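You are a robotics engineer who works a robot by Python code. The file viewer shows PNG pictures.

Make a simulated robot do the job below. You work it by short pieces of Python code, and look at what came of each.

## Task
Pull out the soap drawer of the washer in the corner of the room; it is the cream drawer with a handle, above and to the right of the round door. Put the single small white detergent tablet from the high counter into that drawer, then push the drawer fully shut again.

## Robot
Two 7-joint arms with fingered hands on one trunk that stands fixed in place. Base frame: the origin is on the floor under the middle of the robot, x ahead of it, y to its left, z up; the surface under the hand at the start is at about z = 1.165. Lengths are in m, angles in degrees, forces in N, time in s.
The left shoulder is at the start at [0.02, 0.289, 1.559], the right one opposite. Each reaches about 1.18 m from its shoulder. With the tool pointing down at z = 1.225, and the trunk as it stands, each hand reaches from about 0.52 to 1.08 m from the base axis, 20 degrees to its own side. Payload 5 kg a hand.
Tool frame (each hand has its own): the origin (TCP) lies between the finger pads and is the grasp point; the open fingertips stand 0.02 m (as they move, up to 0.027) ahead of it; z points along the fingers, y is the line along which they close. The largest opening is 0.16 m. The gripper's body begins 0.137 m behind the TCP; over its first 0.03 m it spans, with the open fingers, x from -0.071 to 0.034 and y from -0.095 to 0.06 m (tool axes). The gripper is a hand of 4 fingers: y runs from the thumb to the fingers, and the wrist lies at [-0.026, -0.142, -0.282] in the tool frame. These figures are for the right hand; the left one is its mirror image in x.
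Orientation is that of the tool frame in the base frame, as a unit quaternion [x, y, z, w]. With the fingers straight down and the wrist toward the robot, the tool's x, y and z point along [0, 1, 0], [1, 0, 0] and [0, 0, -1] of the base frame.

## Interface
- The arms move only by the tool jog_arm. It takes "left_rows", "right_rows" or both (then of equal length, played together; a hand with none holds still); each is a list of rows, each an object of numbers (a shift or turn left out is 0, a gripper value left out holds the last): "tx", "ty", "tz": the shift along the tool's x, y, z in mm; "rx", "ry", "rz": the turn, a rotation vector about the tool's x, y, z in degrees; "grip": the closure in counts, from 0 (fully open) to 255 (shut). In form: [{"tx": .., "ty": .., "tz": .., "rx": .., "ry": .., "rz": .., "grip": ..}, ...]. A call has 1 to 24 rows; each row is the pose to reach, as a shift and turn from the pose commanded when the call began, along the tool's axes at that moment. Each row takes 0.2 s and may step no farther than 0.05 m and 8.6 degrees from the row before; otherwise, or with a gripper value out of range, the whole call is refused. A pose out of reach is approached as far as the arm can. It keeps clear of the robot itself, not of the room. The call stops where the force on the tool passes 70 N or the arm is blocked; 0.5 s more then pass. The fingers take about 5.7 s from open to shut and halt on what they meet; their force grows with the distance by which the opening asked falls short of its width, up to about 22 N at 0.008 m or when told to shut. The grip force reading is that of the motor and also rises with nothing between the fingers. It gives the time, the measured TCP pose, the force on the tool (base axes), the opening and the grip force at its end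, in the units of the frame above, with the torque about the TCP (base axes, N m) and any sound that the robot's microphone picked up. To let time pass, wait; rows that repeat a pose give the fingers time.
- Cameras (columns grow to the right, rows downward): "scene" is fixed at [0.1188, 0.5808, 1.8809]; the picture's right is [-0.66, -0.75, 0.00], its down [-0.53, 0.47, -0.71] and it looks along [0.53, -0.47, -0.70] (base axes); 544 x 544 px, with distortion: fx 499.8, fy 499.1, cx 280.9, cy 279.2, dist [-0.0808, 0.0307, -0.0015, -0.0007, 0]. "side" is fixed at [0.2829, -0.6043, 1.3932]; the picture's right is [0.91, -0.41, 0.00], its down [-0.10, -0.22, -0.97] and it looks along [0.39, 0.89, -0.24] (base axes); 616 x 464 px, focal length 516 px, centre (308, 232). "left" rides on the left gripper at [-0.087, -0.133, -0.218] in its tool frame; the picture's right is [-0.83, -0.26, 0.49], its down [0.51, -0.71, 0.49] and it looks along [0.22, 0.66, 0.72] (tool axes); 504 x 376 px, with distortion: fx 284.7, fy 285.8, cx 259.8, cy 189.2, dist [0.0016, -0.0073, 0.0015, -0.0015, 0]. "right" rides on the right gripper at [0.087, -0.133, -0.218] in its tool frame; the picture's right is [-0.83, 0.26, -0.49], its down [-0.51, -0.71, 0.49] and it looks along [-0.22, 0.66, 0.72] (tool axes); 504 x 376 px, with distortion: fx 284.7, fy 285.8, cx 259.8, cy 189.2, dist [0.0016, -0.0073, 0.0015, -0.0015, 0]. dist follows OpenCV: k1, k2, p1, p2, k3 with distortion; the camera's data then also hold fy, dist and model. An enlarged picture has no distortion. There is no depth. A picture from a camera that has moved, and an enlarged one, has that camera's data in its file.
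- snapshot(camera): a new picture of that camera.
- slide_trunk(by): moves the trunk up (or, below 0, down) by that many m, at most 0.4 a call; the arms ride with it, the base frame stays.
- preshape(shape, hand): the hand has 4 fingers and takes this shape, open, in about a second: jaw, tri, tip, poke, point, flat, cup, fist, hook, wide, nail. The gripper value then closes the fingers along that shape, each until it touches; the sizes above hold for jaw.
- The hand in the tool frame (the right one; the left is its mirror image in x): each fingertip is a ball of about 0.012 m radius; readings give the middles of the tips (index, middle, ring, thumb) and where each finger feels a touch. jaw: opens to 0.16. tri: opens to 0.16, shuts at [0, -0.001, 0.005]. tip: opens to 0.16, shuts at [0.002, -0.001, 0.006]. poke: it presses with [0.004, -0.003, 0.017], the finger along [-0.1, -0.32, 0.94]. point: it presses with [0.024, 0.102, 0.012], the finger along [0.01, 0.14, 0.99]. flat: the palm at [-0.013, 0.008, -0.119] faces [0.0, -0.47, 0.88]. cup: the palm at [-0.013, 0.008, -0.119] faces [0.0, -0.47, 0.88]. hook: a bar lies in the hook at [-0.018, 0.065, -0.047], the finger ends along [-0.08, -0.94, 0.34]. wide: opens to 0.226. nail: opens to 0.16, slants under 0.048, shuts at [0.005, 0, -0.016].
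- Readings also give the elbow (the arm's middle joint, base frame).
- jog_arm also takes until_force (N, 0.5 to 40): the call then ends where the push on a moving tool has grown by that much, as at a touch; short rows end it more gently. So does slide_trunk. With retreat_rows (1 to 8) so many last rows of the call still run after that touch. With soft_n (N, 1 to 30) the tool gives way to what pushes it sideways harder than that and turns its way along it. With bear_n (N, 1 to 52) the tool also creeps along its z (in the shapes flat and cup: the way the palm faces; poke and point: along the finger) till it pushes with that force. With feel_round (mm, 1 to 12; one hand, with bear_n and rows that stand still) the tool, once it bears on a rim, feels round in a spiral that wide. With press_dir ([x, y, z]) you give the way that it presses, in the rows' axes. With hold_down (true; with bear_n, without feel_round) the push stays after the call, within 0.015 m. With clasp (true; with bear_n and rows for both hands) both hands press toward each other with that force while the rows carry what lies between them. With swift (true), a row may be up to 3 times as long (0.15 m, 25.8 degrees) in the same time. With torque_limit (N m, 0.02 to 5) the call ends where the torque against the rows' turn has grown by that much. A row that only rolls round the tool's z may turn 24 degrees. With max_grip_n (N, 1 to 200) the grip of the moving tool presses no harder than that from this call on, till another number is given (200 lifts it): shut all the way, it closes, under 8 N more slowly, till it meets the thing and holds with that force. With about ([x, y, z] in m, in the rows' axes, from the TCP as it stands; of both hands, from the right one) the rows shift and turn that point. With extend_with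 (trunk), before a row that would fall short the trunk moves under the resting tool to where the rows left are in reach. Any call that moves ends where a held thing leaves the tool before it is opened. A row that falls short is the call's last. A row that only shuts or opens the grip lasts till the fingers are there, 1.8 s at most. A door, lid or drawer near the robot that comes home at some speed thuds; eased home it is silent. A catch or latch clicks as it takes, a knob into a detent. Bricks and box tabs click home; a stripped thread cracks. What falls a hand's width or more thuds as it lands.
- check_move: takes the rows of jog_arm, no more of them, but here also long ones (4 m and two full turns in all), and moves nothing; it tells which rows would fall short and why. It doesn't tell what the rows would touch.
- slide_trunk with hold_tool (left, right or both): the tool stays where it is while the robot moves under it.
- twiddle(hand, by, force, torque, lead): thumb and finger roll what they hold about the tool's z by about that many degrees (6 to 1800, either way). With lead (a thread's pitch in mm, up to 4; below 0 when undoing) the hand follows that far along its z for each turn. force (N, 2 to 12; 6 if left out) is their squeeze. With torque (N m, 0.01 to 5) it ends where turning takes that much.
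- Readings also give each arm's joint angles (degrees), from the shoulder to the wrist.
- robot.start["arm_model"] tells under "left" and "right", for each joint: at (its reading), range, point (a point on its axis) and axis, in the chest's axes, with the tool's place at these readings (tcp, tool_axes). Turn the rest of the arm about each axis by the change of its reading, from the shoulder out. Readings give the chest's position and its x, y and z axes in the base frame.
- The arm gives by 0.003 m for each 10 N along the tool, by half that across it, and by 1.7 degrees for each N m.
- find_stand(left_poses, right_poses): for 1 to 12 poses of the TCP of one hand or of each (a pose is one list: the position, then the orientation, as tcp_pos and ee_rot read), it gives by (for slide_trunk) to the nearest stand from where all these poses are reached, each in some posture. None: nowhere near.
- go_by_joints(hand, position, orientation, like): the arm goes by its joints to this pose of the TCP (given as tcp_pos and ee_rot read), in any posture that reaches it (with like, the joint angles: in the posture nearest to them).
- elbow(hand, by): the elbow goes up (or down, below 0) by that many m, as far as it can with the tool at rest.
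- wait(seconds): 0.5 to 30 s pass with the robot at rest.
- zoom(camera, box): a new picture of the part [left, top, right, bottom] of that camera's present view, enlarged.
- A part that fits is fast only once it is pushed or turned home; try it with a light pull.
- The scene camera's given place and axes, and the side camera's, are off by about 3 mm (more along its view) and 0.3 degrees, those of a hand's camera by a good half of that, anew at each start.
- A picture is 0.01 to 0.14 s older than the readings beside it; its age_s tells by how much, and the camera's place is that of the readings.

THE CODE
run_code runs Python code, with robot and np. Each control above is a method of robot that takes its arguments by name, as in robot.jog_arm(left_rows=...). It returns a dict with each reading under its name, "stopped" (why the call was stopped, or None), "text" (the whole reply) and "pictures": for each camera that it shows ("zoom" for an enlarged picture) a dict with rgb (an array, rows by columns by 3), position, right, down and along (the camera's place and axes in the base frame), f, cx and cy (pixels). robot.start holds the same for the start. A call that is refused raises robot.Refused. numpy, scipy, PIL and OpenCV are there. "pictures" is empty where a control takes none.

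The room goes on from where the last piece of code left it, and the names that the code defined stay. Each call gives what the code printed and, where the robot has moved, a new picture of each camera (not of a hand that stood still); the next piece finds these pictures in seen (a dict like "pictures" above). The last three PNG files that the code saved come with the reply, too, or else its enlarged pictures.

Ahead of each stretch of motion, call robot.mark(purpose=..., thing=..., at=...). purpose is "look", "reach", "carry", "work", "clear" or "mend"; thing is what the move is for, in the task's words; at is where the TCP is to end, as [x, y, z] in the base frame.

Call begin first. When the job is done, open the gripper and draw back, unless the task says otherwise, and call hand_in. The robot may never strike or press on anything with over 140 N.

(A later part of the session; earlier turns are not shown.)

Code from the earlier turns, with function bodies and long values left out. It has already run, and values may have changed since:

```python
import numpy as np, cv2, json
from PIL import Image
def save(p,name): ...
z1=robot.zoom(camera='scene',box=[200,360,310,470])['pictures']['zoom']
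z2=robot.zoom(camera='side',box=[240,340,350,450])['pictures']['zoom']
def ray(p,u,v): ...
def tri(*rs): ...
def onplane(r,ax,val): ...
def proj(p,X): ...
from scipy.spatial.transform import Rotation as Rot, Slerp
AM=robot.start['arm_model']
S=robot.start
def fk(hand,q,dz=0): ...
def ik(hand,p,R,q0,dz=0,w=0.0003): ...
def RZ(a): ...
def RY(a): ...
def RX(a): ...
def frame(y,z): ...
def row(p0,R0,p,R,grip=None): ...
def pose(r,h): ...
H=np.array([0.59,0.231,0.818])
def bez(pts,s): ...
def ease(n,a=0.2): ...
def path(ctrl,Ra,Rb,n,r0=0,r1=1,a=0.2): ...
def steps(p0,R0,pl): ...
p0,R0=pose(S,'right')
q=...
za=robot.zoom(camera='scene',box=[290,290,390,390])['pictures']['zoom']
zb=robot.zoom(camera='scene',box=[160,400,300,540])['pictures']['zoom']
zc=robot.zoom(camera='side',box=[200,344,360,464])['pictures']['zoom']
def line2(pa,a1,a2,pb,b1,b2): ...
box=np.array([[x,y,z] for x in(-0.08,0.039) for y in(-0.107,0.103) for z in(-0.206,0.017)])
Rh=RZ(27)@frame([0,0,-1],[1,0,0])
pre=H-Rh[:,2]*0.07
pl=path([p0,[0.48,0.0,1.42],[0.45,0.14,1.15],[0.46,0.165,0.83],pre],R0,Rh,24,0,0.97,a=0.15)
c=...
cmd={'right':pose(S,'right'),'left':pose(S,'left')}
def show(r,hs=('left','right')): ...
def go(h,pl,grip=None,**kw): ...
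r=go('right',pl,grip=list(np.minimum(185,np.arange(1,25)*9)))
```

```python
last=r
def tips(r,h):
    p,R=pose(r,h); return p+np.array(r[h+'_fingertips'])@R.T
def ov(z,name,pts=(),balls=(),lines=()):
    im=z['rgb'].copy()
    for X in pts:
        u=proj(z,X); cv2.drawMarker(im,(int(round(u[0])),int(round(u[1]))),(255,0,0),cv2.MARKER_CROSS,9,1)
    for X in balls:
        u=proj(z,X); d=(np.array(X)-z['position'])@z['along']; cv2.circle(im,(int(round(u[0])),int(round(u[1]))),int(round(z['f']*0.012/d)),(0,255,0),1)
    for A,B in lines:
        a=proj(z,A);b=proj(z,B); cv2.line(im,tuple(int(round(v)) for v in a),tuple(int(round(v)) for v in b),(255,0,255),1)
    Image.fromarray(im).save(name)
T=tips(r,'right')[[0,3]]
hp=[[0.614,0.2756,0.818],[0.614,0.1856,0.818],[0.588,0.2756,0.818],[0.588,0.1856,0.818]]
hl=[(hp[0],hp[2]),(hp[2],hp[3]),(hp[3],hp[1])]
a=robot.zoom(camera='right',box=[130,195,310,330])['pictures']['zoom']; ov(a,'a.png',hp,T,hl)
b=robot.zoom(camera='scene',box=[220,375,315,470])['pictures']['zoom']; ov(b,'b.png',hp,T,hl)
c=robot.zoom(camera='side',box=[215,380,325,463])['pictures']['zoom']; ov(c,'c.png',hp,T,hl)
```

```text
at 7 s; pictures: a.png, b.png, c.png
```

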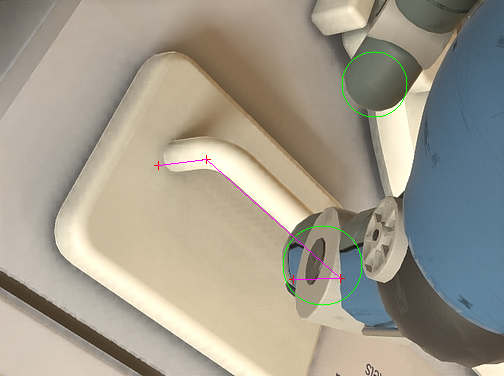

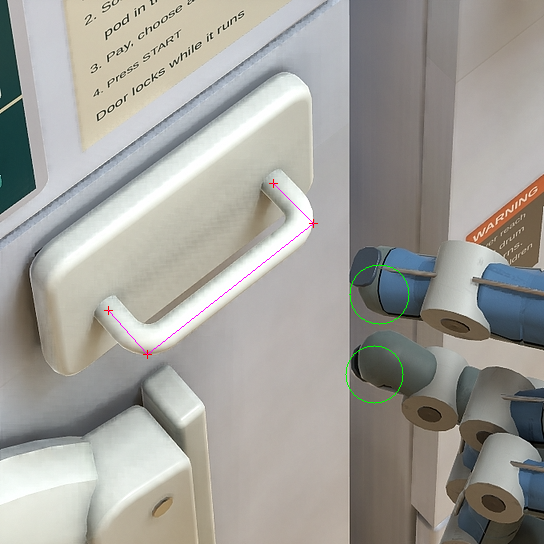

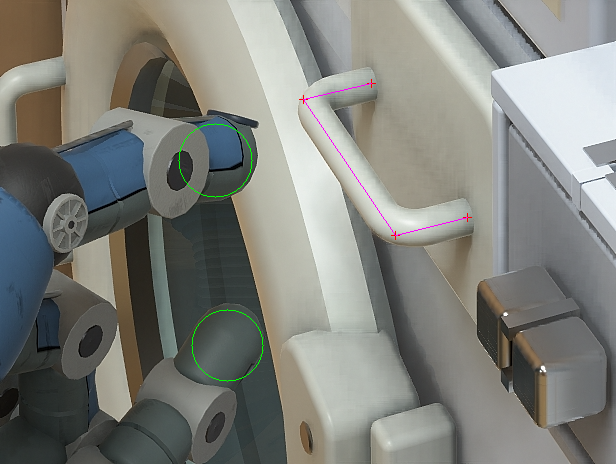

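```python
ob=np.array([3,-14]); oc=np.array([4,-5]); oa=np.array([1,-4])
def rb(u,v): return ray(b,u-ob[0],v-ob[1])
def rc(u,v): return ray(c,u-oc[0],v-oc[1])
def ra(u,v): return ray(a,u-oa[0],v-oa[1])
print('postR',tri(rb(273,182),rc(468,216)),tri(rb(273,182),rc(468,216),ra(173,156)))
print('postL',tri(rb(107,309),rc(372,83)))
print('cornerR',tri(rb(309,218),rc(398,234)),tri(rb(309,218),rc(398,234),ra(220,150)))
print('cornerL',tri(rb(144,349),rc(305,98)))
```

```text
postR (array([0.6133, 0.1891, 0.8137]), [0.0011, 0.0011]) (array([0.6132, 0.1893, 0.8135]), [0.001, 0.0013, 0.0004])
postL (array([0.6135, 0.279 , 0.8135]), [0.0008, 0.0008])
cornerR (array([0.5888, 0.1891, 0.8141]), [0.0002, 0.0002]) (array([0.5886, 0.1895, 0.8136]), [0.0006, 0.0006, 0.001])
cornerL (array([0.5882, 0.2789, 0.8143]), [0.0, 0.0])
at 7 s; pictures: none, as the robot has not moved
```

```python
G=np.array([0.5895,0.233,0.8135])
robot.mark(purpose='reach',thing='handle of the soap drawer',at=G.tolist())
pc,Rc=cmd['right']
r=go('right',path([pc,G],Rc,Rh,6,a=0.3),grip=[185,185,188,192,198,205])
show(r,('right',))
if r['stopped'] is None and np.linalg.norm(r['right_contact_force'])<4:
    r=go('right',[(G,Rh)]*2,grip=255)
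    show(r,('right',))
T=tips(r,'right')[[0,3]]; print(T)
a=robot.zoom(camera='right',box=[150,180,330,315])['pictures']['zoom']; save(a,'a.png')
b=robot.zoom(camera='scene',box=[220,375,315,470])['pictures']['zoom']; save(b,'b.png')
c=robot.zoom(camera='side',box=[215,380,325,463])['pictures']['zoom']; save(c,'c.png')
```

```text
t 8.7 stopped None
  right_tcp_pos [0.5888, 0.2327, 0.8124]
  right_ee_rot [0.602, -0.371, 0.371, -0.602]
  right_contact_force [0.7, 0.1, 0.2]
  right_wrist_torque [0.01, 0.02, 0.01]
  right_gripper_width 0.0308
  right_finger_force 0.0
  right_shape tip
  right_fingertips [[0.0033, 0.0208, 0.0045], [-0.0162, -0.006, -0.0776], [-0.0457, -0.0111, -0.0892], [0.0012, -0.0243, 0.0028]]
  right_joint angles [50.0, -14.7, 42.6, 57.3, -6.2, 53.2, 124.1]
  right_elbow [0.3285, -0.1526, 1.2621]
  right joints allow a turn about the tool's z of [40.0, -10.0]
  trunk travel left (down, up) [-0.56, 0.13]
  chest position [0.0114, 0.0045, 1.5569]
  chest axes [[1.0, 0.0, -0.0066], [0.0, 1.0, -0.0037], [0.0066, 0.0037, 1.0]]
t 10.7 stopped None
  right_tcp_pos [0.5881, 0.2331, 0.8129]
  right_ee_rot [0.603, -0.37, 0.37, -0.603]
  right_contact_force [1.2, 2.2, 1.4]
  right_mean force [0.83, 0.49, 0.44]
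  right_wrist_torque [0.06, 0.02, -0.01]
  right_gripper_width 0.0064
  right_finger_force 21.6
  right_shape tip
  right_fingertips [[0.0035, 0.0139, 0.006], [-0.0146, -0.0063, -0.0887], [-0.0448, -0.0089, -0.101], [0.0012, -0.0166, 0.0042]]
  right_touch [[0.0019, 0.0065, 0.0033], None, None, [0.0003, -0.0045, 0.0039]]
  right_joint angles [50.0, -14.6, 42.6, 57.3, -6.3, 53.1, 124.2]
  right_elbow [0.3309, -0.1531, 1.265]
  right joints allow a turn about the tool's z of [40.0, -10.0]
  trunk travel left (down, up) [-0.56, 0.13]
  chest position [0.0116, 0.0046, 1.5569]
  chest axes [[1.0, 0.0, -0.0067], [0.0, 1.0, -0.0038], [0.0067, 0.0038, 1.0]]
[[0.595  0.2327 0.799 ]
 [0.5924 0.2339 0.8295]]
at 11 s; pictures: scene, right, side, a.png, b.png, c.png
```

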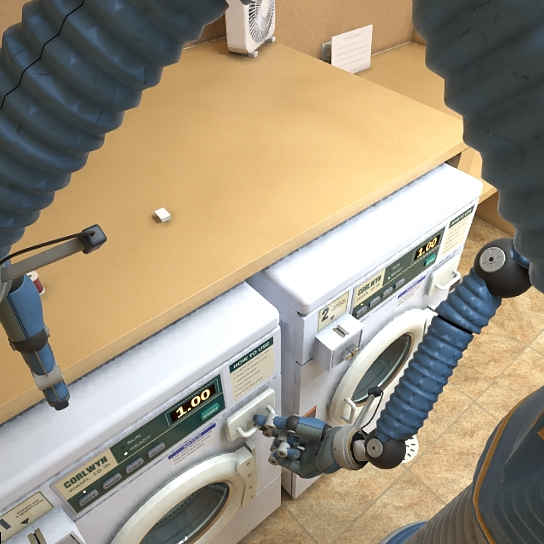

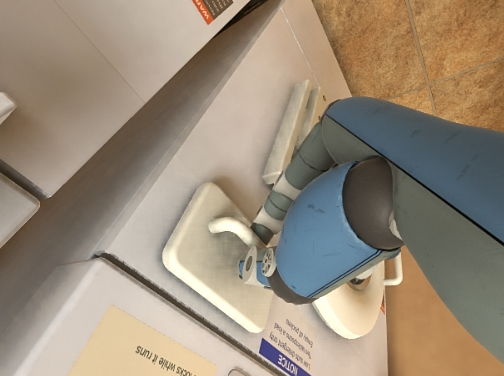

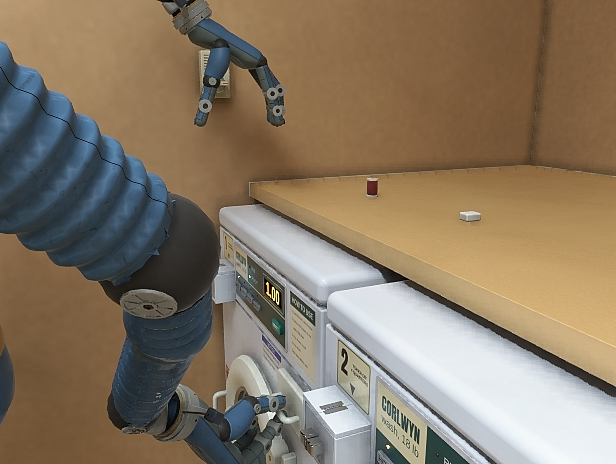

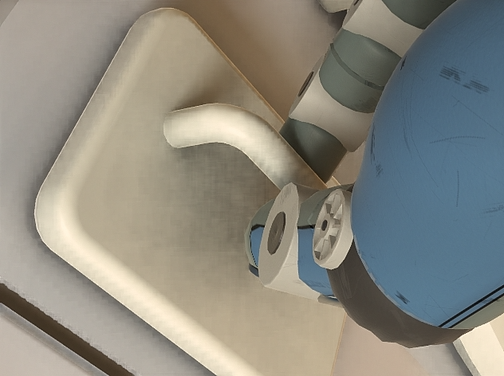

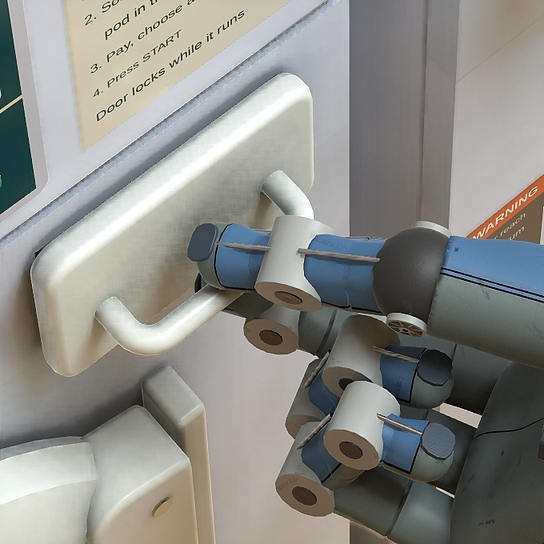

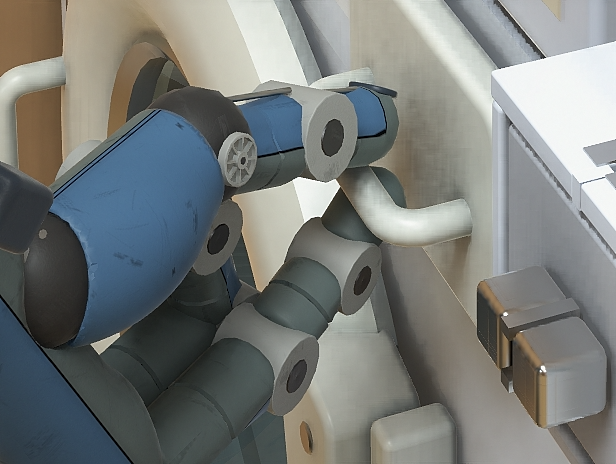

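```python
robot.mark(purpose='work',thing='pull out the soap drawer',at=(G-[0.11,0,0]).tolist())
r=go('right',[(G-[d,0,0],Rh) for d in np.linspace(0.005,0.11,22)],grip=255,until_force=12)
show(r,('right',))
b=robot.zoom(camera='scene',box=[215,370,335,490])['pictures']['zoom']; save(b,'b.png')
c=robot.zoom(camera='side',box=[205,360,335,458])['pictures']['zoom']; save(c,'c.png')
```

```text
t 15.6 stopped None
  right_tcp_pos [0.481, 0.2336, 0.813]
  right_ee_rot [0.603, -0.371, 0.369, -0.602]
  right_contact_force [1.9, 3.5, -0.3]
  right_wrist_torque [0.08, -0.02, -0.01]
  right_gripper_width 0.006
  right_finger_force 22.5
  right_shape tip
  right_fingertips [[0.0035, 0.0159, 0.006], [-0.0154, -0.004, -0.0925], [-0.0454, -0.0065, -0.1028], [0.0012, -0.0147, 0.004]]
  right_touch [[0.0022, 0.0074, 0.0032], None, None, [-0.0001, -0.0054, 0.003]]
  right_joint angles [45.9, -13.7, 42.5, 67.7, -9.1, 65.6, 123.1]
  right_elbow [0.3089, -0.1604, 1.2391]
  right joints allow a turn about the tool's z of [50.0, -10.0]
  trunk travel left (down, up) [-0.56, 0.13]
  chest position [0.0106, 0.0046, 1.5567]
  chest axes [[1.0, 0.0, -0.0061], [0.0, 1.0, -0.0038], [0.0061, 0.0038, 1.0]]
at 16 s; pictures: scene, right, side, b.png, c.png
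```

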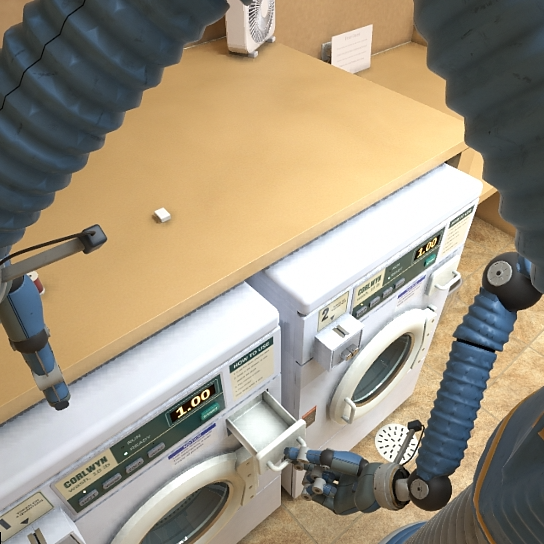

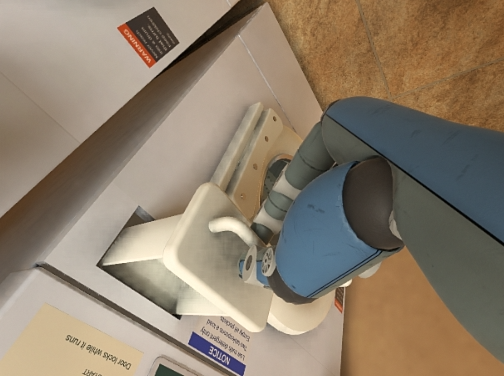

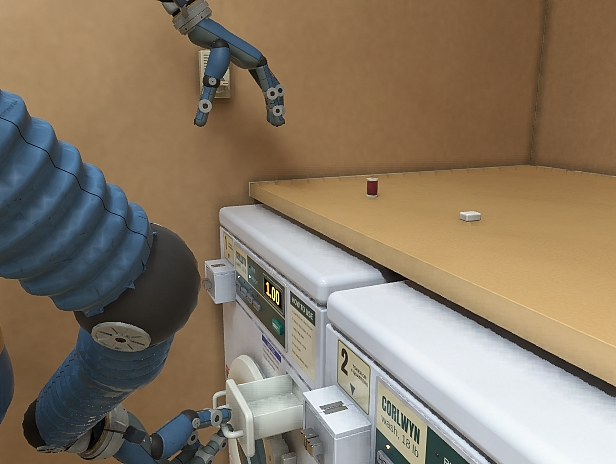

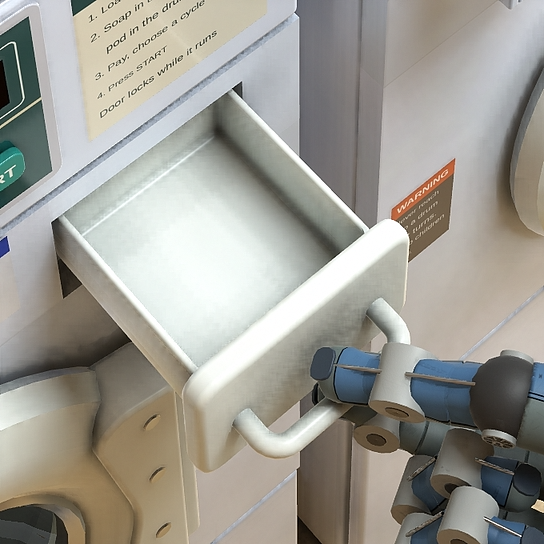

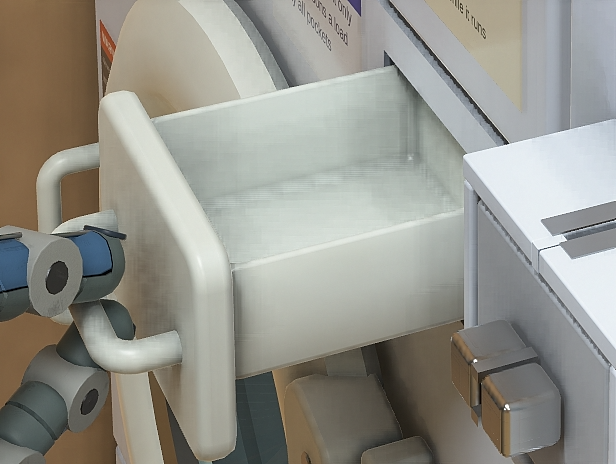

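```python
last=r
# offsets scaled from the earlier enlargements (kept as angles)
OFF={'scene':np.array([3,-14])/2790.,'side':np.array([4,-5])/2885.}
def rr(z,cam,u,v): o=OFF[cam]*z['f']; return ray(z,u-o[0],v-o[1])
print(b['f'],c['f'])
print('left wall top at washer',tri(rr(b,'scene',61,217),rr(c,'side',393,67)))
print('right wall top at plate',tri(rr(b,'scene',367,230),rr(c,'side',232,268)))
print('right wall top at washer',onplane(rr(b,'scene',231,91),2,0.845))
print('left wall top at plate',tri(rr(b,'scene',193,371),rr(c,'side',152,119)))
print('floor back-right corner',onplane(rr(b,'scene',216,135),1,0.181))
print('floor back-left corner',onplane(rr(c,'side',411,158),1,0.287))
print('bottom right at plate',onplane(rr(c,'side',237,380),1,0.177))
print('plate top',tri(rr(b,'scene',392,225),rr(c,'side',212,258)),tri(rr(b,'scene',200,385),rr(c,'side',120,97)))
print('posts',tri(rr(b,'scene',377,308),rr(c,'side',177,347)))
a=robot.zoom(camera='right',box=[80,180,280,330])['pictures']['zoom']; save(a,'a.png')
```

```text
2201.1 2443.8
left wall top at washer (array([0.6336, 0.2908, 0.8501]), [0.0, 0.0])
right wall top at plate (array([0.5234, 0.1775, 0.8503]), [0.0001, 0.0001])
right wall top at washer [0.6354 0.1746 0.845 ]
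left wall top at plate (array([0.5252, 0.2924, 0.8497]), [0.0007, 0.0007])
floor back-right corner [0.6424 0.181  0.7986]
floor back-left corner [0.6401 0.287  0.8063]
bottom right at plate [0.5239 0.177  0.8021]
plate top (array([0.5132, 0.1704, 0.8613]), [0.0004, 0.0004]) (array([0.5133, 0.2973, 0.8602]), [0.0006, 0.0006])
posts (array([0.5031, 0.1892, 0.8138]), [0.0012, 0.0012])
at 16 s; pictures: a.png
```

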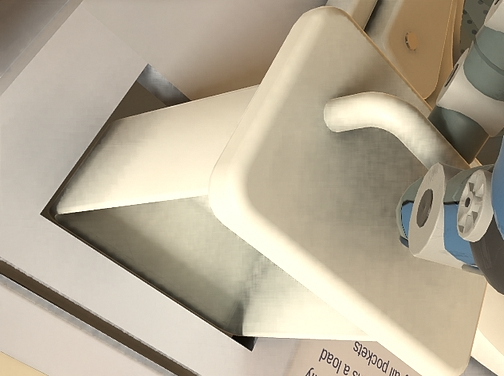

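```python
b=robot.zoom(camera='scene',box=[270,415,400,545-1])['pictures']['zoom']
c=robot.zoom(camera='side',box=[130,380,240,463])['pictures']['zoom']
pr,Rr=pose(last,'right')
def grid(z,name,x):
    im=z['rgb'].copy()
    Image.fromarray(im).save(name)
save(b,'b.png'); save(c,'c.png')
cold=robot.zoom(camera='side',box=[215,380,325,463])['pictures']['zoom']
bold=robot.zoom(camera='scene',box=[220,375,315,470])['pictures']['zoom']
def intool(r_,p,R,x):
    o,d=r_; return onplane((R.T@(o-p),R.T@d),0,x)
pA=np.array([0.5268,0.197,0.817]); pB=np.array([0.5881,0.2331,0.8129])
for nm,uv,p,x in [('iDIP43',(217,426),pA,0.019),('tIP43',(181,170),pA,0.015),('tMCP43',(66,221),pA,0.018),('iDIP6',(362,280),pB,0.021),('iPIP6',(288,367),pB,0.024),('tIP6',(332,137),pB,0.016),('tMCP6',(237,153),pB,0.018),('mDIP43',(87,347),pA,0.0),('mDIP6',(218,240),pB,0.0)]:
    print(nm,intool(rr(cold,'side',*uv),p,Rh,x))
for nm,uv,p,x in [('iDIP43',(430,413),pA,-0.011),('tIP43',(456,325),pA,-0.015),('iDIP6',(271,338),pB,-0.009),('tIP6',(289,298),pB,-0.014),('tMCP6',(406,327),pB,-0.018),('mDIP6',(352,385),pB,-0.03),('rDIP6',(352,450),pB,-0.06),('rPIP6',(303,494),pB,-0.06),('rDIP43',(513,503),pA,-0.06)]:
    print(nm,intool(rr(bold,'scene',*uv),p,Rh,x))
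```

```text
iDIP43 [ 0.019   0.0429 -0.0185]
tIP43 [ 0.015  -0.0529 -0.0269]
tMCP43 [ 0.018  -0.0625 -0.0771]
iDIP6 [ 0.021   0.0256 -0.0171]
iPIP6 [ 0.024   0.0353 -0.057 ]
tIP6 [ 0.016  -0.0313 -0.0253]
tMCP6 [ 0.018  -0.0494 -0.0719]
mDIP43 [ 0.      0.0015 -0.0553]
mDIP6 [ 0.     -0.0058 -0.064 ]
iDIP43 [-0.011   0.039  -0.0212]
tIP43 [-0.015  -0.0503 -0.0317]
iDIP6 [-0.009   0.0159 -0.0219]
tIP6 [-0.014  -0.034  -0.0329]
tMCP6 [-0.018  -0.0531 -0.0845]
mDIP6 [-0.03   -0.0141 -0.0665]
rDIP6 [-0.06   -0.0248 -0.0783]
rPIP6 [-0.06    0.0308 -0.0569]
rDIP43 [-0.06   -0.0176 -0.0723]
at 16 s; pictures: b.png, c.png
```

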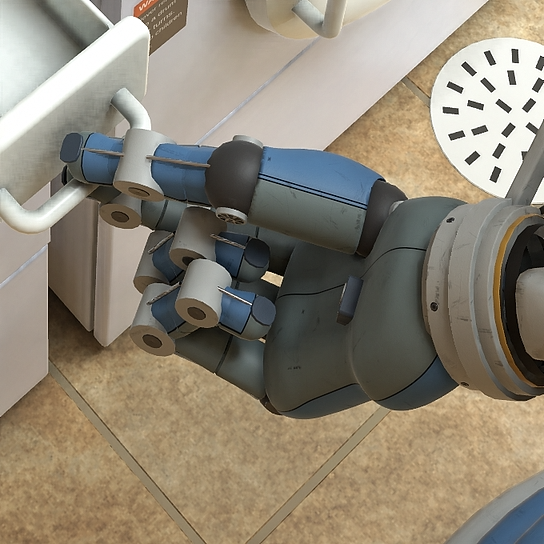

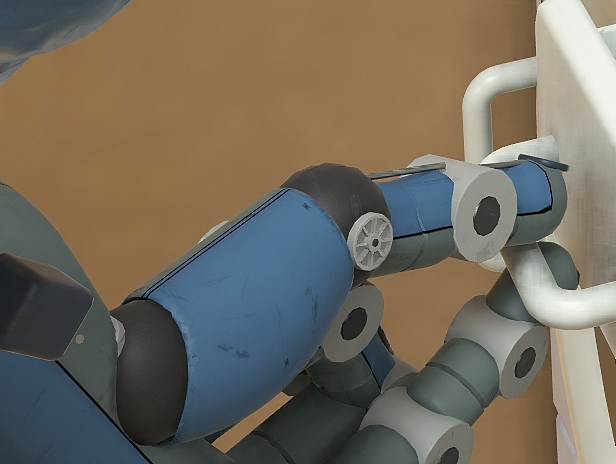

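```python
from scipy.optimize import minimize
def handmodel(w,left=True):
    y0=w/2+0.012
    chains=[[((0.002,y0-0.001,0.006),.012),((0.005,y0+0.007,-0.019),.0155),((0.011,y0+0.015,-0.057),.0165),((0.02,0.048,-0.11),.018)],
            [((0,-y0-0.001,0.004),.012),((0,-y0-0.017,-0.028),.0165),((0,-y0-0.03,-0.077),.018),((0,-0.06,-0.15),.022)],
            [((-.015,-.006,-.077),.012),((-.015,0.0,-0.055),.0165),((-.015,0.038,-0.055),.0165),((-.015,0.05,-.11),.018)],
            [((-.045,-.011,-.088),.012),((-.045,-0.008,-0.064),.0165),((-.046,0.035,-0.055),.0165),((-.052,0.047,-.11),.02)],
            [((-.052,0.047,-.11),.02),((-.055,0.0,-.16),.025),((-.026,-0.07,-.19),.045),((-.026,-.142,-.282),.05)],
            [((0.087,-.133,-.218),.025),((0.0,-.09,-.22),.01)]]
    P_=[];r_=[]
    for ch in chains:
        for (a_,ra_),(b_,rb_) in zip(ch[:-1],ch[1:]):
            for s in np.linspace(0,1,7):
                P_.append(np.array(a_)*(1-s)+np.array(b_)*s); r_.append(ra_*(1-s)+rb_*s)
    P_=np.array(P_)
    if left: P_[:,0]*=-1
    return P_,np.array(r_)
boxes={'L':([0.523,0.289,0.80],[0.645,0.293,0.850]),'R':([0.523,0.175,0.80],[0.645,0.179,0.850]),'plate':([0.503,0.163,0.78],[0.523,0.305,0.862]),'washer':([0.632,0.11,0.0],[1.3,0.8,1.11]),
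       'counter':([0.742,-0.67,1.125],[1.84,0.83,1.166]),'wall':([-1,0.83,0],[2,1,3])}
def sdbox(X,lo,hi):
    c_=(np.array(lo)+hi)/2; h_=(np.array(hi)-lo)/2; q=np.abs(X-c_)-h_
    return np.linalg.norm(np.maximum(q,0),axis=1)+np.minimum(q.max(1),0)
PM,RM=handmodel(0.033)
PRh,RRh=handmodel(0.006,False); PRh=pr+PRh@Rr.T
def clear(p,R,det=False,PM=PM,RM=RM):
    X=p+PM@R.T
    d={k:(sdbox(X,*v)-RM).min() for k,v in boxes.items()}
    d['rh']=(np.linalg.norm(X[:,None]-PRh[None],axis=2)-RM[:,None]-RRh[None]).min()
    return {k:round(float(v),4) for k,v in d.items()} if det else min(d.values())
Rb=frame([0,-1,0],[0,0,-1])
def RL(yaw,tilt,roll): return RZ(yaw)@RX(roll)@RY(-tilt)@Rb
for zc_ in (0.818,0.824):
  for yaw in (0,15,30,45,60,120,135):
    for tilt in ((15,25,35) if yaw<90 else (0,15)):
        def f(v):
            R=RL(yaw,tilt,np.clip(v[2]*1000,-15,15)); return -clear(np.array([v[0],v[1],zc_])-R[:,2]*0.005,R)
        best=min((minimize(f,[0.578,0.234,s],method='Nelder-Mead',options=dict(xatol=2e-4,fatol=1e-4,initial_simplex=np.array([0.578,0.234,s])+np.r_[np.zeros((1,3)),np.eye(3)*0.005])) for s in(-0.008,0.003)),key=lambda o:o.fun)
        print(zc_,yaw,tilt,best.x.round(4),round(-best.fun,4))
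```

```text
0.818 0 15 [0.5767 0.23   0.0001] -0.003
0.818 0 25 [0.5832 0.232  0.0022] -0.0037
0.818 0 35 [0.5844 0.2319 0.0024] -0.0054
0.818 15 15 [ 0.5757  0.2328 -0.0008] -0.0025
0.818 15 25 [ 0.5784  0.2319 -0.0041] -0.0036
0.818 15 35 [ 0.5914  0.2308 -0.0085] -0.0048
0.818 30 15 [ 0.5776  0.233  -0.0046] -0.0018
0.818 30 25 [ 0.5852  0.2405 -0.0008] -0.0008
0.818 30 35 [ 0.5998  0.2428 -0.0041] -0.002
0.818 45 15 [ 0.5868  0.2386 -0.0104] -0.0072
0.818 45 25 [0.5838 0.245  0.001 ] -0.0055
0.818 45 35 [0.5938 0.2455 0.0004] -0.0058
0.818 60 15 [ 0.5923  0.2316 -0.0114] -0.0091
0.818 60 25 [ 0.5943  0.2261 -0.0076] -0.0086
0.818 60 35 [ 0.594   0.236  -0.0015] -0.0087
0.818 120 0 [ 0.5896  0.2352 -0.0122] -0.0052
0.818 120 15 [ 0.582   0.2409 -0.0232] -0.0089
0.818 135 0 [ 0.5884  0.241  -0.015 ] -0.0003
0.818 135 15 [ 0.5713  0.2534 -0.0254] -0.0054
0.824 0 15 [0.5812 0.2359 0.0071] -0.0007
0.824 0 25 [0.5799 0.2336 0.0045] -0.0021
0.824 0 35 [0.5831 0.2303 0.    ] -0.0033
0.824 15 15 [0.574  0.2372 0.0047] -0.0006
0.824 15 25 [ 0.5785  0.2317 -0.0042] -0.0016
0.824 15 35 [ 0.5852  0.233  -0.005 ] -0.0029
0.824 30 15 [ 0.5764  0.2356 -0.0046] -0.0005
0.824 30 25 [ 0.5837  0.2386 -0.0014] 0.001
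0.824 30 35 [ 0.5981  0.2408 -0.0045] 0.0
0.824 45 15 [ 0.5836  0.2319 -0.0088] -0.0054
0.824 45 25 [0.5826 0.2343 0.001 ] -0.0043
0.824 45 35 [0.5822 0.2556 0.0102] -0.0028
0.824 60 15 [ 0.5913  0.2201 -0.0115] -0.0079
0.824 60 25 [ 0.5902  0.2448 -0.0058] -0.0069
0.824 60 35 [ 0.5908  0.2395 -0.0005] -0.0068
0.824 120 0 [ 0.5888  0.235  -0.0124] -0.0041
0.824 120 15 [ 0.5808  0.2439 -0.0435] -0.0077
0.824 135 0 [ 0.587   0.2385 -0.015 ] 0.0011
0.824 135 15 [ 0.5706  0.2519 -0.0221] -0.0047
at 16 s; pictures: none, as the robot has not moved
```

```python
TAB=np.array([0.986,0.188,1.178])
pl0,Rl0=cmd['left']
for tilt in (32,36,40,44):
    Rg=RL(-2.5,tilt,0)
    Gt=TAB-Rg[:,2]*0.005
    hov=Gt+[-0.005,0,0.04]
    pl=path([pl0,[0.80,0.36,1.38],[0.96,0.20,1.32],hov],Rl0,Rg,18,0,0.92,a=0.2)
    ck=robot.check_move(left_rows=[row(pl0,Rl0,p,R) for p,R in pl]+[row(pl0,Rl0,Gt,Rg),row(pl0,Rl0,Gt+[0.01,0,-0.005],Rg)])
    q=np.array(last['left_joint angles'])
    for p,R in pl+[(Gt,Rg)]:
        q,e=ik('left',p-[0.011,0.003,-0.006],R,q); pts=fk('left',q)[2]
        if tilt==40: print('  ',p.round(3),q.round(0),round(e,3),'elb',pts[3].round(2),'wr',pts[5].round(2),round(clear(p,R),3))
    print(tilt,steps(pl0,Rl0,pl),q.round(0),round(e,3),ck['text'].split('\n')[0])
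```

```text
32 (np.float64(0.036643820395803654), np.float64(6.824097473661483)) [ 97.  -5. -26.  35. -97.  59.  38.] 0.0 every row is in reach
36 (np.float64(0.03664151248854998), np.float64(6.900185130059809)) [100.  -6. -25.  43. -91.  56.  28.] 0.0 every row is in reach
   [0.641 0.567 1.359] [141.  -2. -46. 108. -91.  45.  78.] 0.0 elb [0.32 0.3  1.89] wr [0.49 0.59 1.65] 0.185
   [0.654 0.55  1.36 ] [141.  -3. -44. 108. -89.  45.  74.] 0.0 elb [0.32 0.29 1.89] wr [0.49 0.58 1.64] 0.187
   [0.673 0.526 1.362] [141.  -4. -42. 108. -87.  45.  69.] 0.0 elb [0.32 0.28 1.89] wr [0.51 0.56 1.64] 0.184
   [0.696 0.497 1.362] [141.  -5. -39. 107. -84.  46.  63.] 0.0 elb [0.32 0.27 1.89] wr [0.52 0.54 1.64] 0.182
   [0.719 0.469 1.362] [140.  -6. -37. 106. -82.  47.  57.] 0.0 elb [0.33 0.27 1.88] wr [0.54 0.52 1.63] 0.181
   [0.742 0.441 1.361] [139.  -7. -35. 104. -81.  48.  51.] 0.0 elb [0.33 0.26 1.88] wr [0.56 0.5  1.63] 0.177
   [0.766 0.413 1.359] [138.  -7. -33. 102. -79.  49.  46.] 0.0 elb [0.34 0.25 1.87] wr [0.58 0.48 1.62] 0.172
   [0.79  0.385 1.355] [136.  -8. -31. 100. -78.  50.  42.] 0.0 elb [0.35 0.25 1.86] wr [0.6  0.46 1.61] 0.169
   [0.814 0.358 1.35 ] [134.  -9. -29.  96. -78.  51.  37.] 0.0 elb [0.36 0.24 1.85] wr [0.63 0.44 1.6 ] 0.164
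   [0.838 0.331 1.343] [132.  -9. -28.  93. -78.  52.  33.] 0.0 elb [0.37 0.24 1.83] wr [0.65 0.43 1.59] 0.157
   [0.862 0.305 1.335] [129.  -9. -27.  88. -79.  53.  30.] 0.0 elb [0.38 0.23 1.82] wr [0.68 0.41 1.58] 0.15
   [0.886 0.279 1.324] [126.  -9. -26.  83. -80.  54.  27.] 0.0 elb [0.4  0.23 1.8 ] wr [0.7  0.39 1.57] 0.14
   [0.909 0.254 1.311] [123. -10. -26.  77. -81.  55.  24.] 0.0 elb [0.41 0.23 1.77] wr [0.73 0.38 1.55] 0.127
   [0.932 0.231 1.294] [119.  -9. -26.  71. -83.  56.  21.] 0.0 elb [0.42 0.23 1.74] wr [0.76 0.36 1.53] 0.112
   [0.953 0.21  1.273] [114.  -9. -26.  63. -85.  58.  19.] 0.0 elb [0.44 0.24 1.71] wr [0.78 0.35 1.51] 0.09
   [0.968 0.196 1.25 ] [110.  -9. -26.  58. -85.  58.  19.] 0.0 elb [0.45 0.24 1.68] wr [0.8  0.34 1.49] 0.066
   [0.975 0.19  1.232] [107.  -8. -26.  55. -85.  57.  20.] 0.0 elb [0.45 0.24 1.66] wr [0.81 0.34 1.47] 0.048
   [0.978 0.188 1.222] [106.  -8. -26.  54. -85.  56.  20.] 0.0 elb [0.46 0.24 1.65] wr [0.81 0.33 1.46] 0.038
   [0.983 0.188 1.182] [102.  -7. -25.  50. -85.  55.  19.] 0.0 elb [0.46 0.25 1.62] wr [0.82 0.33 1.42] -0.002
40 (np.float64(0.03664050608425984), np.float64(6.984183503017289)) [102.  -7. -25.  50. -85.  55.  19.] 0.0 every row is in reach
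44 (np.float64(0.03664080506855847), np.float64(7.0757907926753125)) [103.  -8. -26.  55. -77.  55.  10.] 0.0 every row is in reach
at 16 s; pictures: scene, side
```

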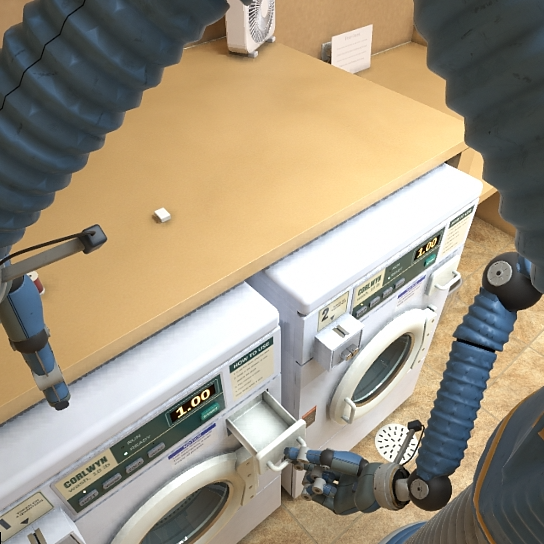

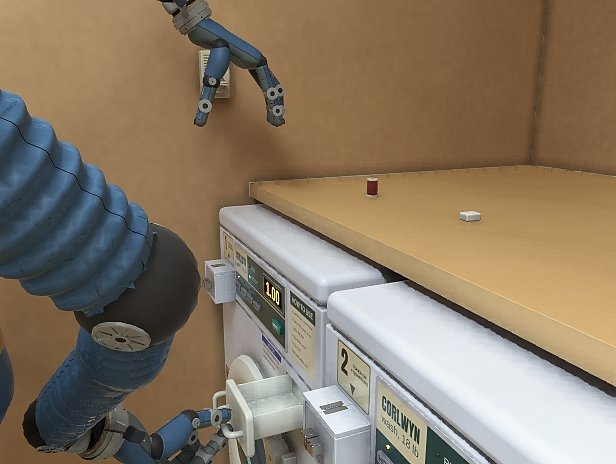

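```python
Rg=RL(-2.5,36,0)
Gt=TAB-Rg[:,2]*0.005
hov=Gt+[-0.003,0,0.032]
pl=path([pl0,[0.80,0.36,1.38],[0.965,0.195,1.32],hov],Rl0,Rg,20,0,0.92,a=0.22)
robot.mark(purpose='reach',thing='white detergent tablet',at=Gt.tolist())
r=robot.preshape(shape='tip',hand='left')
r=go('left',pl,grip=list(np.minimum(185,np.arange(1,21)*10)))
show(r); last=r
T=tips(r,'left')[[0,3]]; print(T)
def tabbox(c_,yaw,h0=1.166,h1=1.181):
    q=[np.array([c_[0],c_[1],h1])+RZ(yaw)@[sx*0.018,sy*0.013,0] for sx,sy in((-1,-1),(1,-1),(1,1),(-1,1))]
    return [(q[i],q[(i+1)%4]) for i in range(4)]
def zoomat(cam,X,half):
    p=robot.snapshot(camera=cam)['pictures'][cam]; u=proj(p,X); Hh,W=p['rgb'].shape[:2]; hv=half*Hh/W
    cx=np.clip(u[0],half,W-half); cy=np.clip(u[1],hv,Hh-hv)
    return robot.zoom(camera=cam,box=[int(cx-half),int(cy-hv),int(cx+half),int(cy+hv)])['pictures']['zoom']
a=zoomat('left',TAB+[0,0,0.015],70); ov(a,'a.png',(),T,tabbox(TAB,-2.5))
b=zoomat('scene',TAB+[0,0,0.015],45); ov(b,'b.png',(),T,tabbox(TAB,-2.5))
c=zoomat('side',TAB+[0,0,0.025],52); ov(c,'c.png',(),T,tabbox(TAB,-2.5))
```

```text
t 21.1 stopped None
  left_tcp_pos [0.9827, 0.1879, 1.2134]
  left_ee_rot [0.951, -0.02, 0.309, 0.008]
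  left_contact_force [-1.2, -0.5, 0.1]
  left_wrist_torque [-0.01, -0.08, -0.03]
  left_gripper_width 0.0416
  left_finger_force 0.0
  left_shape tip
  left_fingertips [[-0.0011, 0.0328, 0.0055], [0.0154, -0.0063, -0.0757], [0.0449, -0.0114, -0.0885], [0.0008, -0.0345, 0.0036]]
  left_joint angles [103.4, -6.8, -25.7, 46.1, -91.5, 57.3, 28.6]
  left_elbow [0.4629, 0.2528, 1.6282]
  left joints allow a turn about the tool's z of [20.0, -200.0]
  right_tcp_pos [0.4809, 0.2338, 0.8129]
  right_ee_rot [0.603, -0.37, 0.369, -0.602]
  right_contact_force [2.7, 4.4, -0.2]
  right_wrist_torque [-0.01, 0.01, -0.01]
  right_gripper_width 0.006
  right_finger_force 21.7
  right_shape tip
  right_fingertips [[0.0035, 0.0159, 0.006], [-0.0154, -0.004, -0.0925], [-0.0454, -0.0065, -0.1028], [0.0012, -0.0147, 0.004]]
  right_touch [[0.0024, 0.007, 0.003], None, None, [-0.0004, -0.0054, 0.0035]]
  right_joint angles [45.7, -13.8, 42.4, 67.5, -9.2, 65.8, 123.0]
  right_elbow [0.3089, -0.1626, 1.2389]
  trunk travel left (down, up) [-0.56, 0.13]
  chest position [0.013, 0.0045, 1.5563]
  chest axes [[1.0, 0.0, -0.0081], [0.0, 1.0, -0.0025], [0.0081, 0.0025, 1.0]]
[[0.9836 0.155  1.2084]
 [0.9869 0.2222 1.2109]]
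at 21 s; pictures: scene, right, left, side, a.png, b.png, c.png
```

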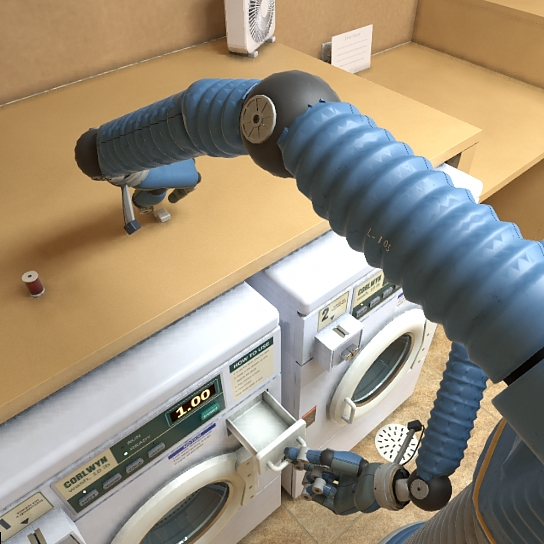

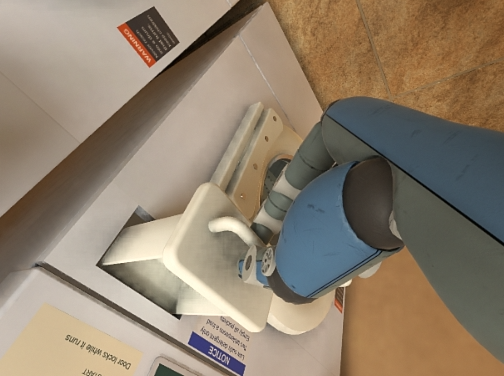

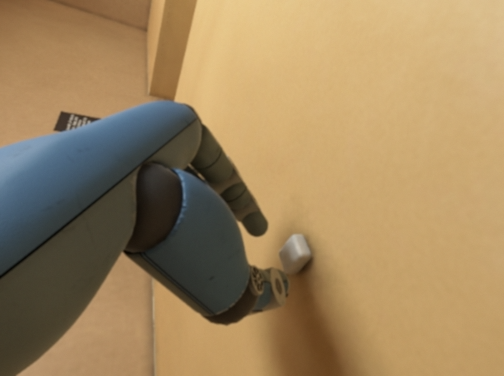

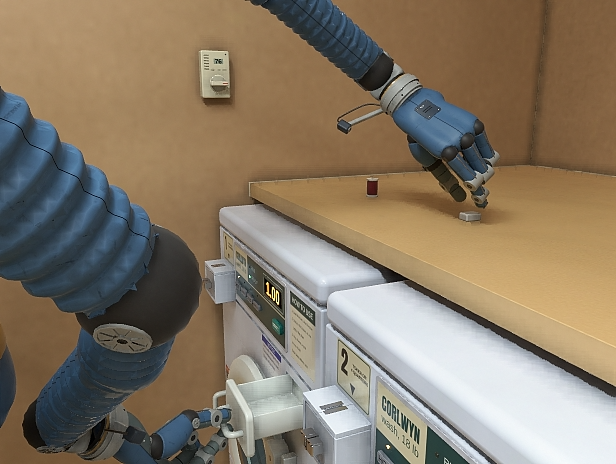

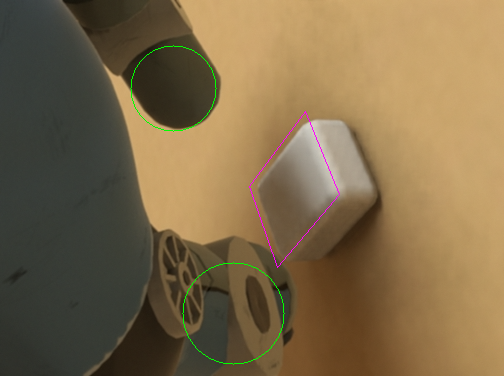

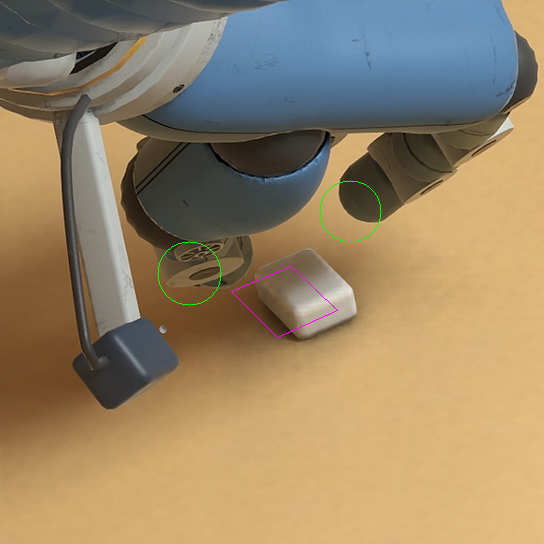

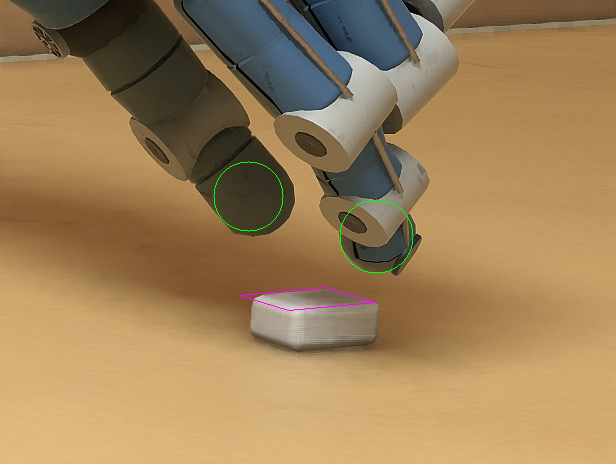

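```python
Rg2=RL(-2.5,36,-1.0)
Gt=np.array([0.9845,0.1878,1.1810])
pc,Rc=cmd['left']
pl=[(pc+(Gt-pc)*np.array([min(1,s*1.6),min(1,s*1.6),s]),Rg2) for s in(0.15,0.3,0.45,0.6,0.73,0.83,0.9,0.95,1.0)]
r=go('left',pl,grip=185,until_force=3)
show(r,('left',)); last=r
T=tips(r,'left')[[0,3]]; print(T)
a=zoomat('left',TAB+[0,0,0.01],70); save(a,'a.png')
c=zoomat('side',TAB+[0,0,0.015],52); ov(c,'c.png',(),T)
```

```text
t 23.3 stopped stopped in row 9 (left hand): the force on the tool changed by as much as was asked; the commanded pose now lies on the row's line, as far along as the tool got
  left_tcp_pos [0.9846, 0.1868, 1.1853]
  left_ee_rot [0.951, -0.02, 0.309, 0.013]
  left_contact_force [0.9, -0.7, 1.5]
  left_wrist_torque [0.05, -0.03, -0.06]
  left_gripper_width 0.0437
  left_finger_force 0.0
  left_shape tip
  left_fingertips [[-0.0009, 0.0338, 0.0068], [0.016, -0.0049, -0.0742], [0.0449, -0.0112, -0.0863], [0.0016, -0.0358, 0.0044]]
  left_touch [[-0.0064, 0.0371, 0.022], None, None, [-0.0047, -0.0402, 0.0209]]
  left_joint angles [99.8, -5.6, -25.5, 42.5, -90.8, 57.0, 28.4]
  left_elbow [0.4646, 0.261, 1.6042]
  left joints allow a turn about the tool's z of [10.0, -200.0]
  trunk travel left (down, up) [-0.56, 0.13]
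  chest position [0.0127, 0.004, 1.5563]
  chest axes [[1.0, -0.0001, -0.0079], [0.0001, 1.0, -0.0022], [0.0079, 0.0022, 1.0]]
  stopped in row 9 (left hand) the force on the tool changed by as much as was asked; the commanded pose now lies on the row's line, as far along as the tool got
[[0.9863 0.1528 1.1797]
 [0.9901 0.2223 1.1822]]
at 23 s; pictures: scene, right, left, side, a.png, c.png
```

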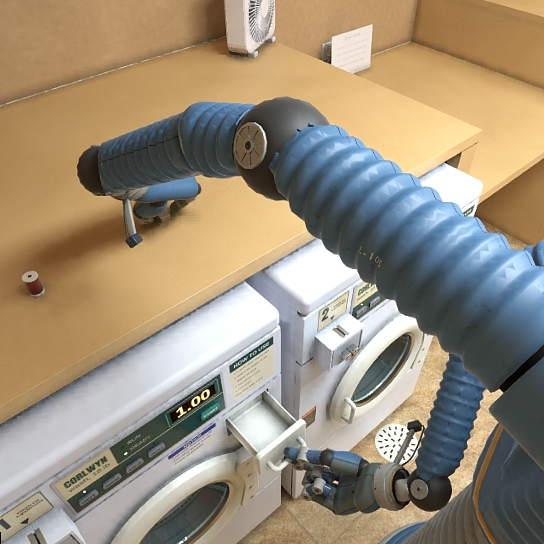

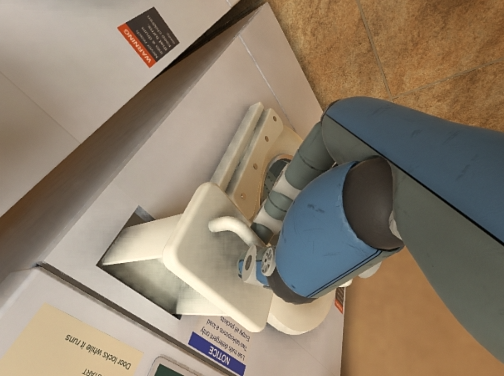

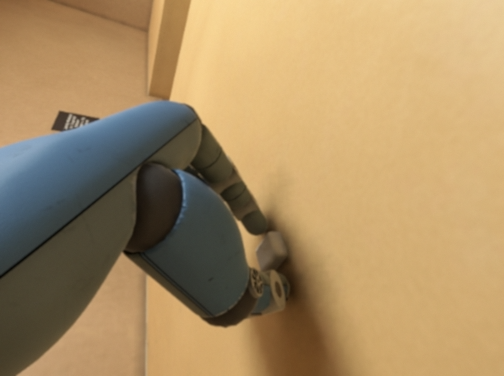

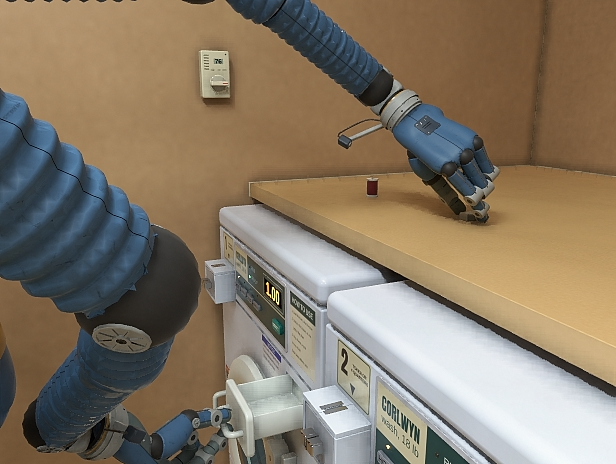

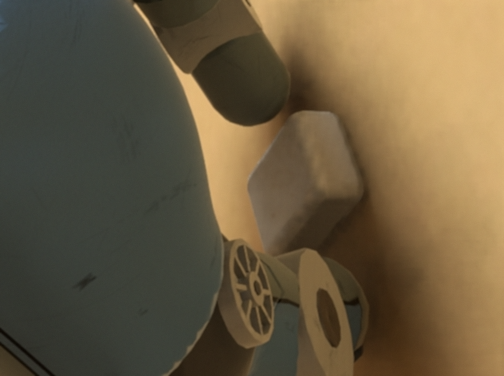

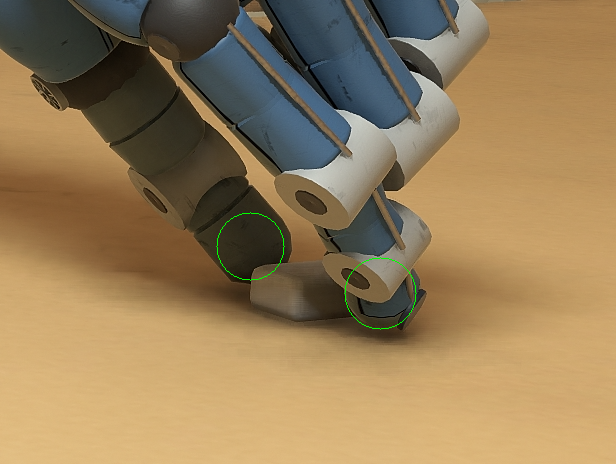

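```python
pc,Rc=cmd['left']
r=go('left',[(pc,Rc)]*3,grip=255,max_grip_n=6,bear_n=2.5,press_dir=(Rc.T@[0,0,-1.]).tolist())
show(r,('left',)); last=r
T=tips(r,'left')[[0,3]]; print(T)
p,R=pose(r,'left'); print([p+R@t for t in r.get('left_touch',[]) if t is not None])
a=zoomat('left',TAB+[0,0,0.01],70); save(a,'a.png')
c=zoomat('side',TAB+[0,0,0.015],52); ov(c,'c.png',(),T)
```

```text
t 25.5 stopped None
  left_tcp_pos [0.9843, 0.1866, 1.1879]
  left_ee_rot [0.951, -0.019, 0.309, 0.015]
  left_contact_force [-0.5, -0.3, 1.6]
  left_mean force [-0.29, -0.71, 2.64]
  left_wrist_torque [-0.04, 0.0, 0.01]
  left_gripper_width 0.0211
  left_finger_force 6.4
  left_shape tip
  left_fingertips [[-0.0026, 0.0208, 0.0083], [0.0151, -0.0056, -0.0888], [0.0447, -0.0091, -0.1009], [-0.001, -0.0267, 0.0055]]
  left_touch [[-0.0042, 0.015, 0.0112], None, None, [-0.0011, -0.0163, 0.0059]]
  left_joint angles [99.8, -5.6, -25.5, 42.5, -90.8, 57.2, 28.5]
  left_elbow [0.4652, 0.2601, 1.6022]
  left joints allow a turn about the tool's z of [10.0, -200.0]
  trunk travel left (down, up) [-0.56, 0.13]
  chest position [0.0123, 0.0042, 1.5565]
  chest axes [[1.0, 0.0, -0.0077], [-0.0001, 1.0, -0.0022], [0.0077, 0.0022, 1.0]]
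[[0.9861 0.1656 1.18  ]
 [0.9879 0.2131 1.1824]]
[array([0.9868, 0.1713, 1.1766]), array([0.9876, 0.2027, 1.1822])]
at 26 s; pictures: scene, right, left, side, a.png, c.png
```

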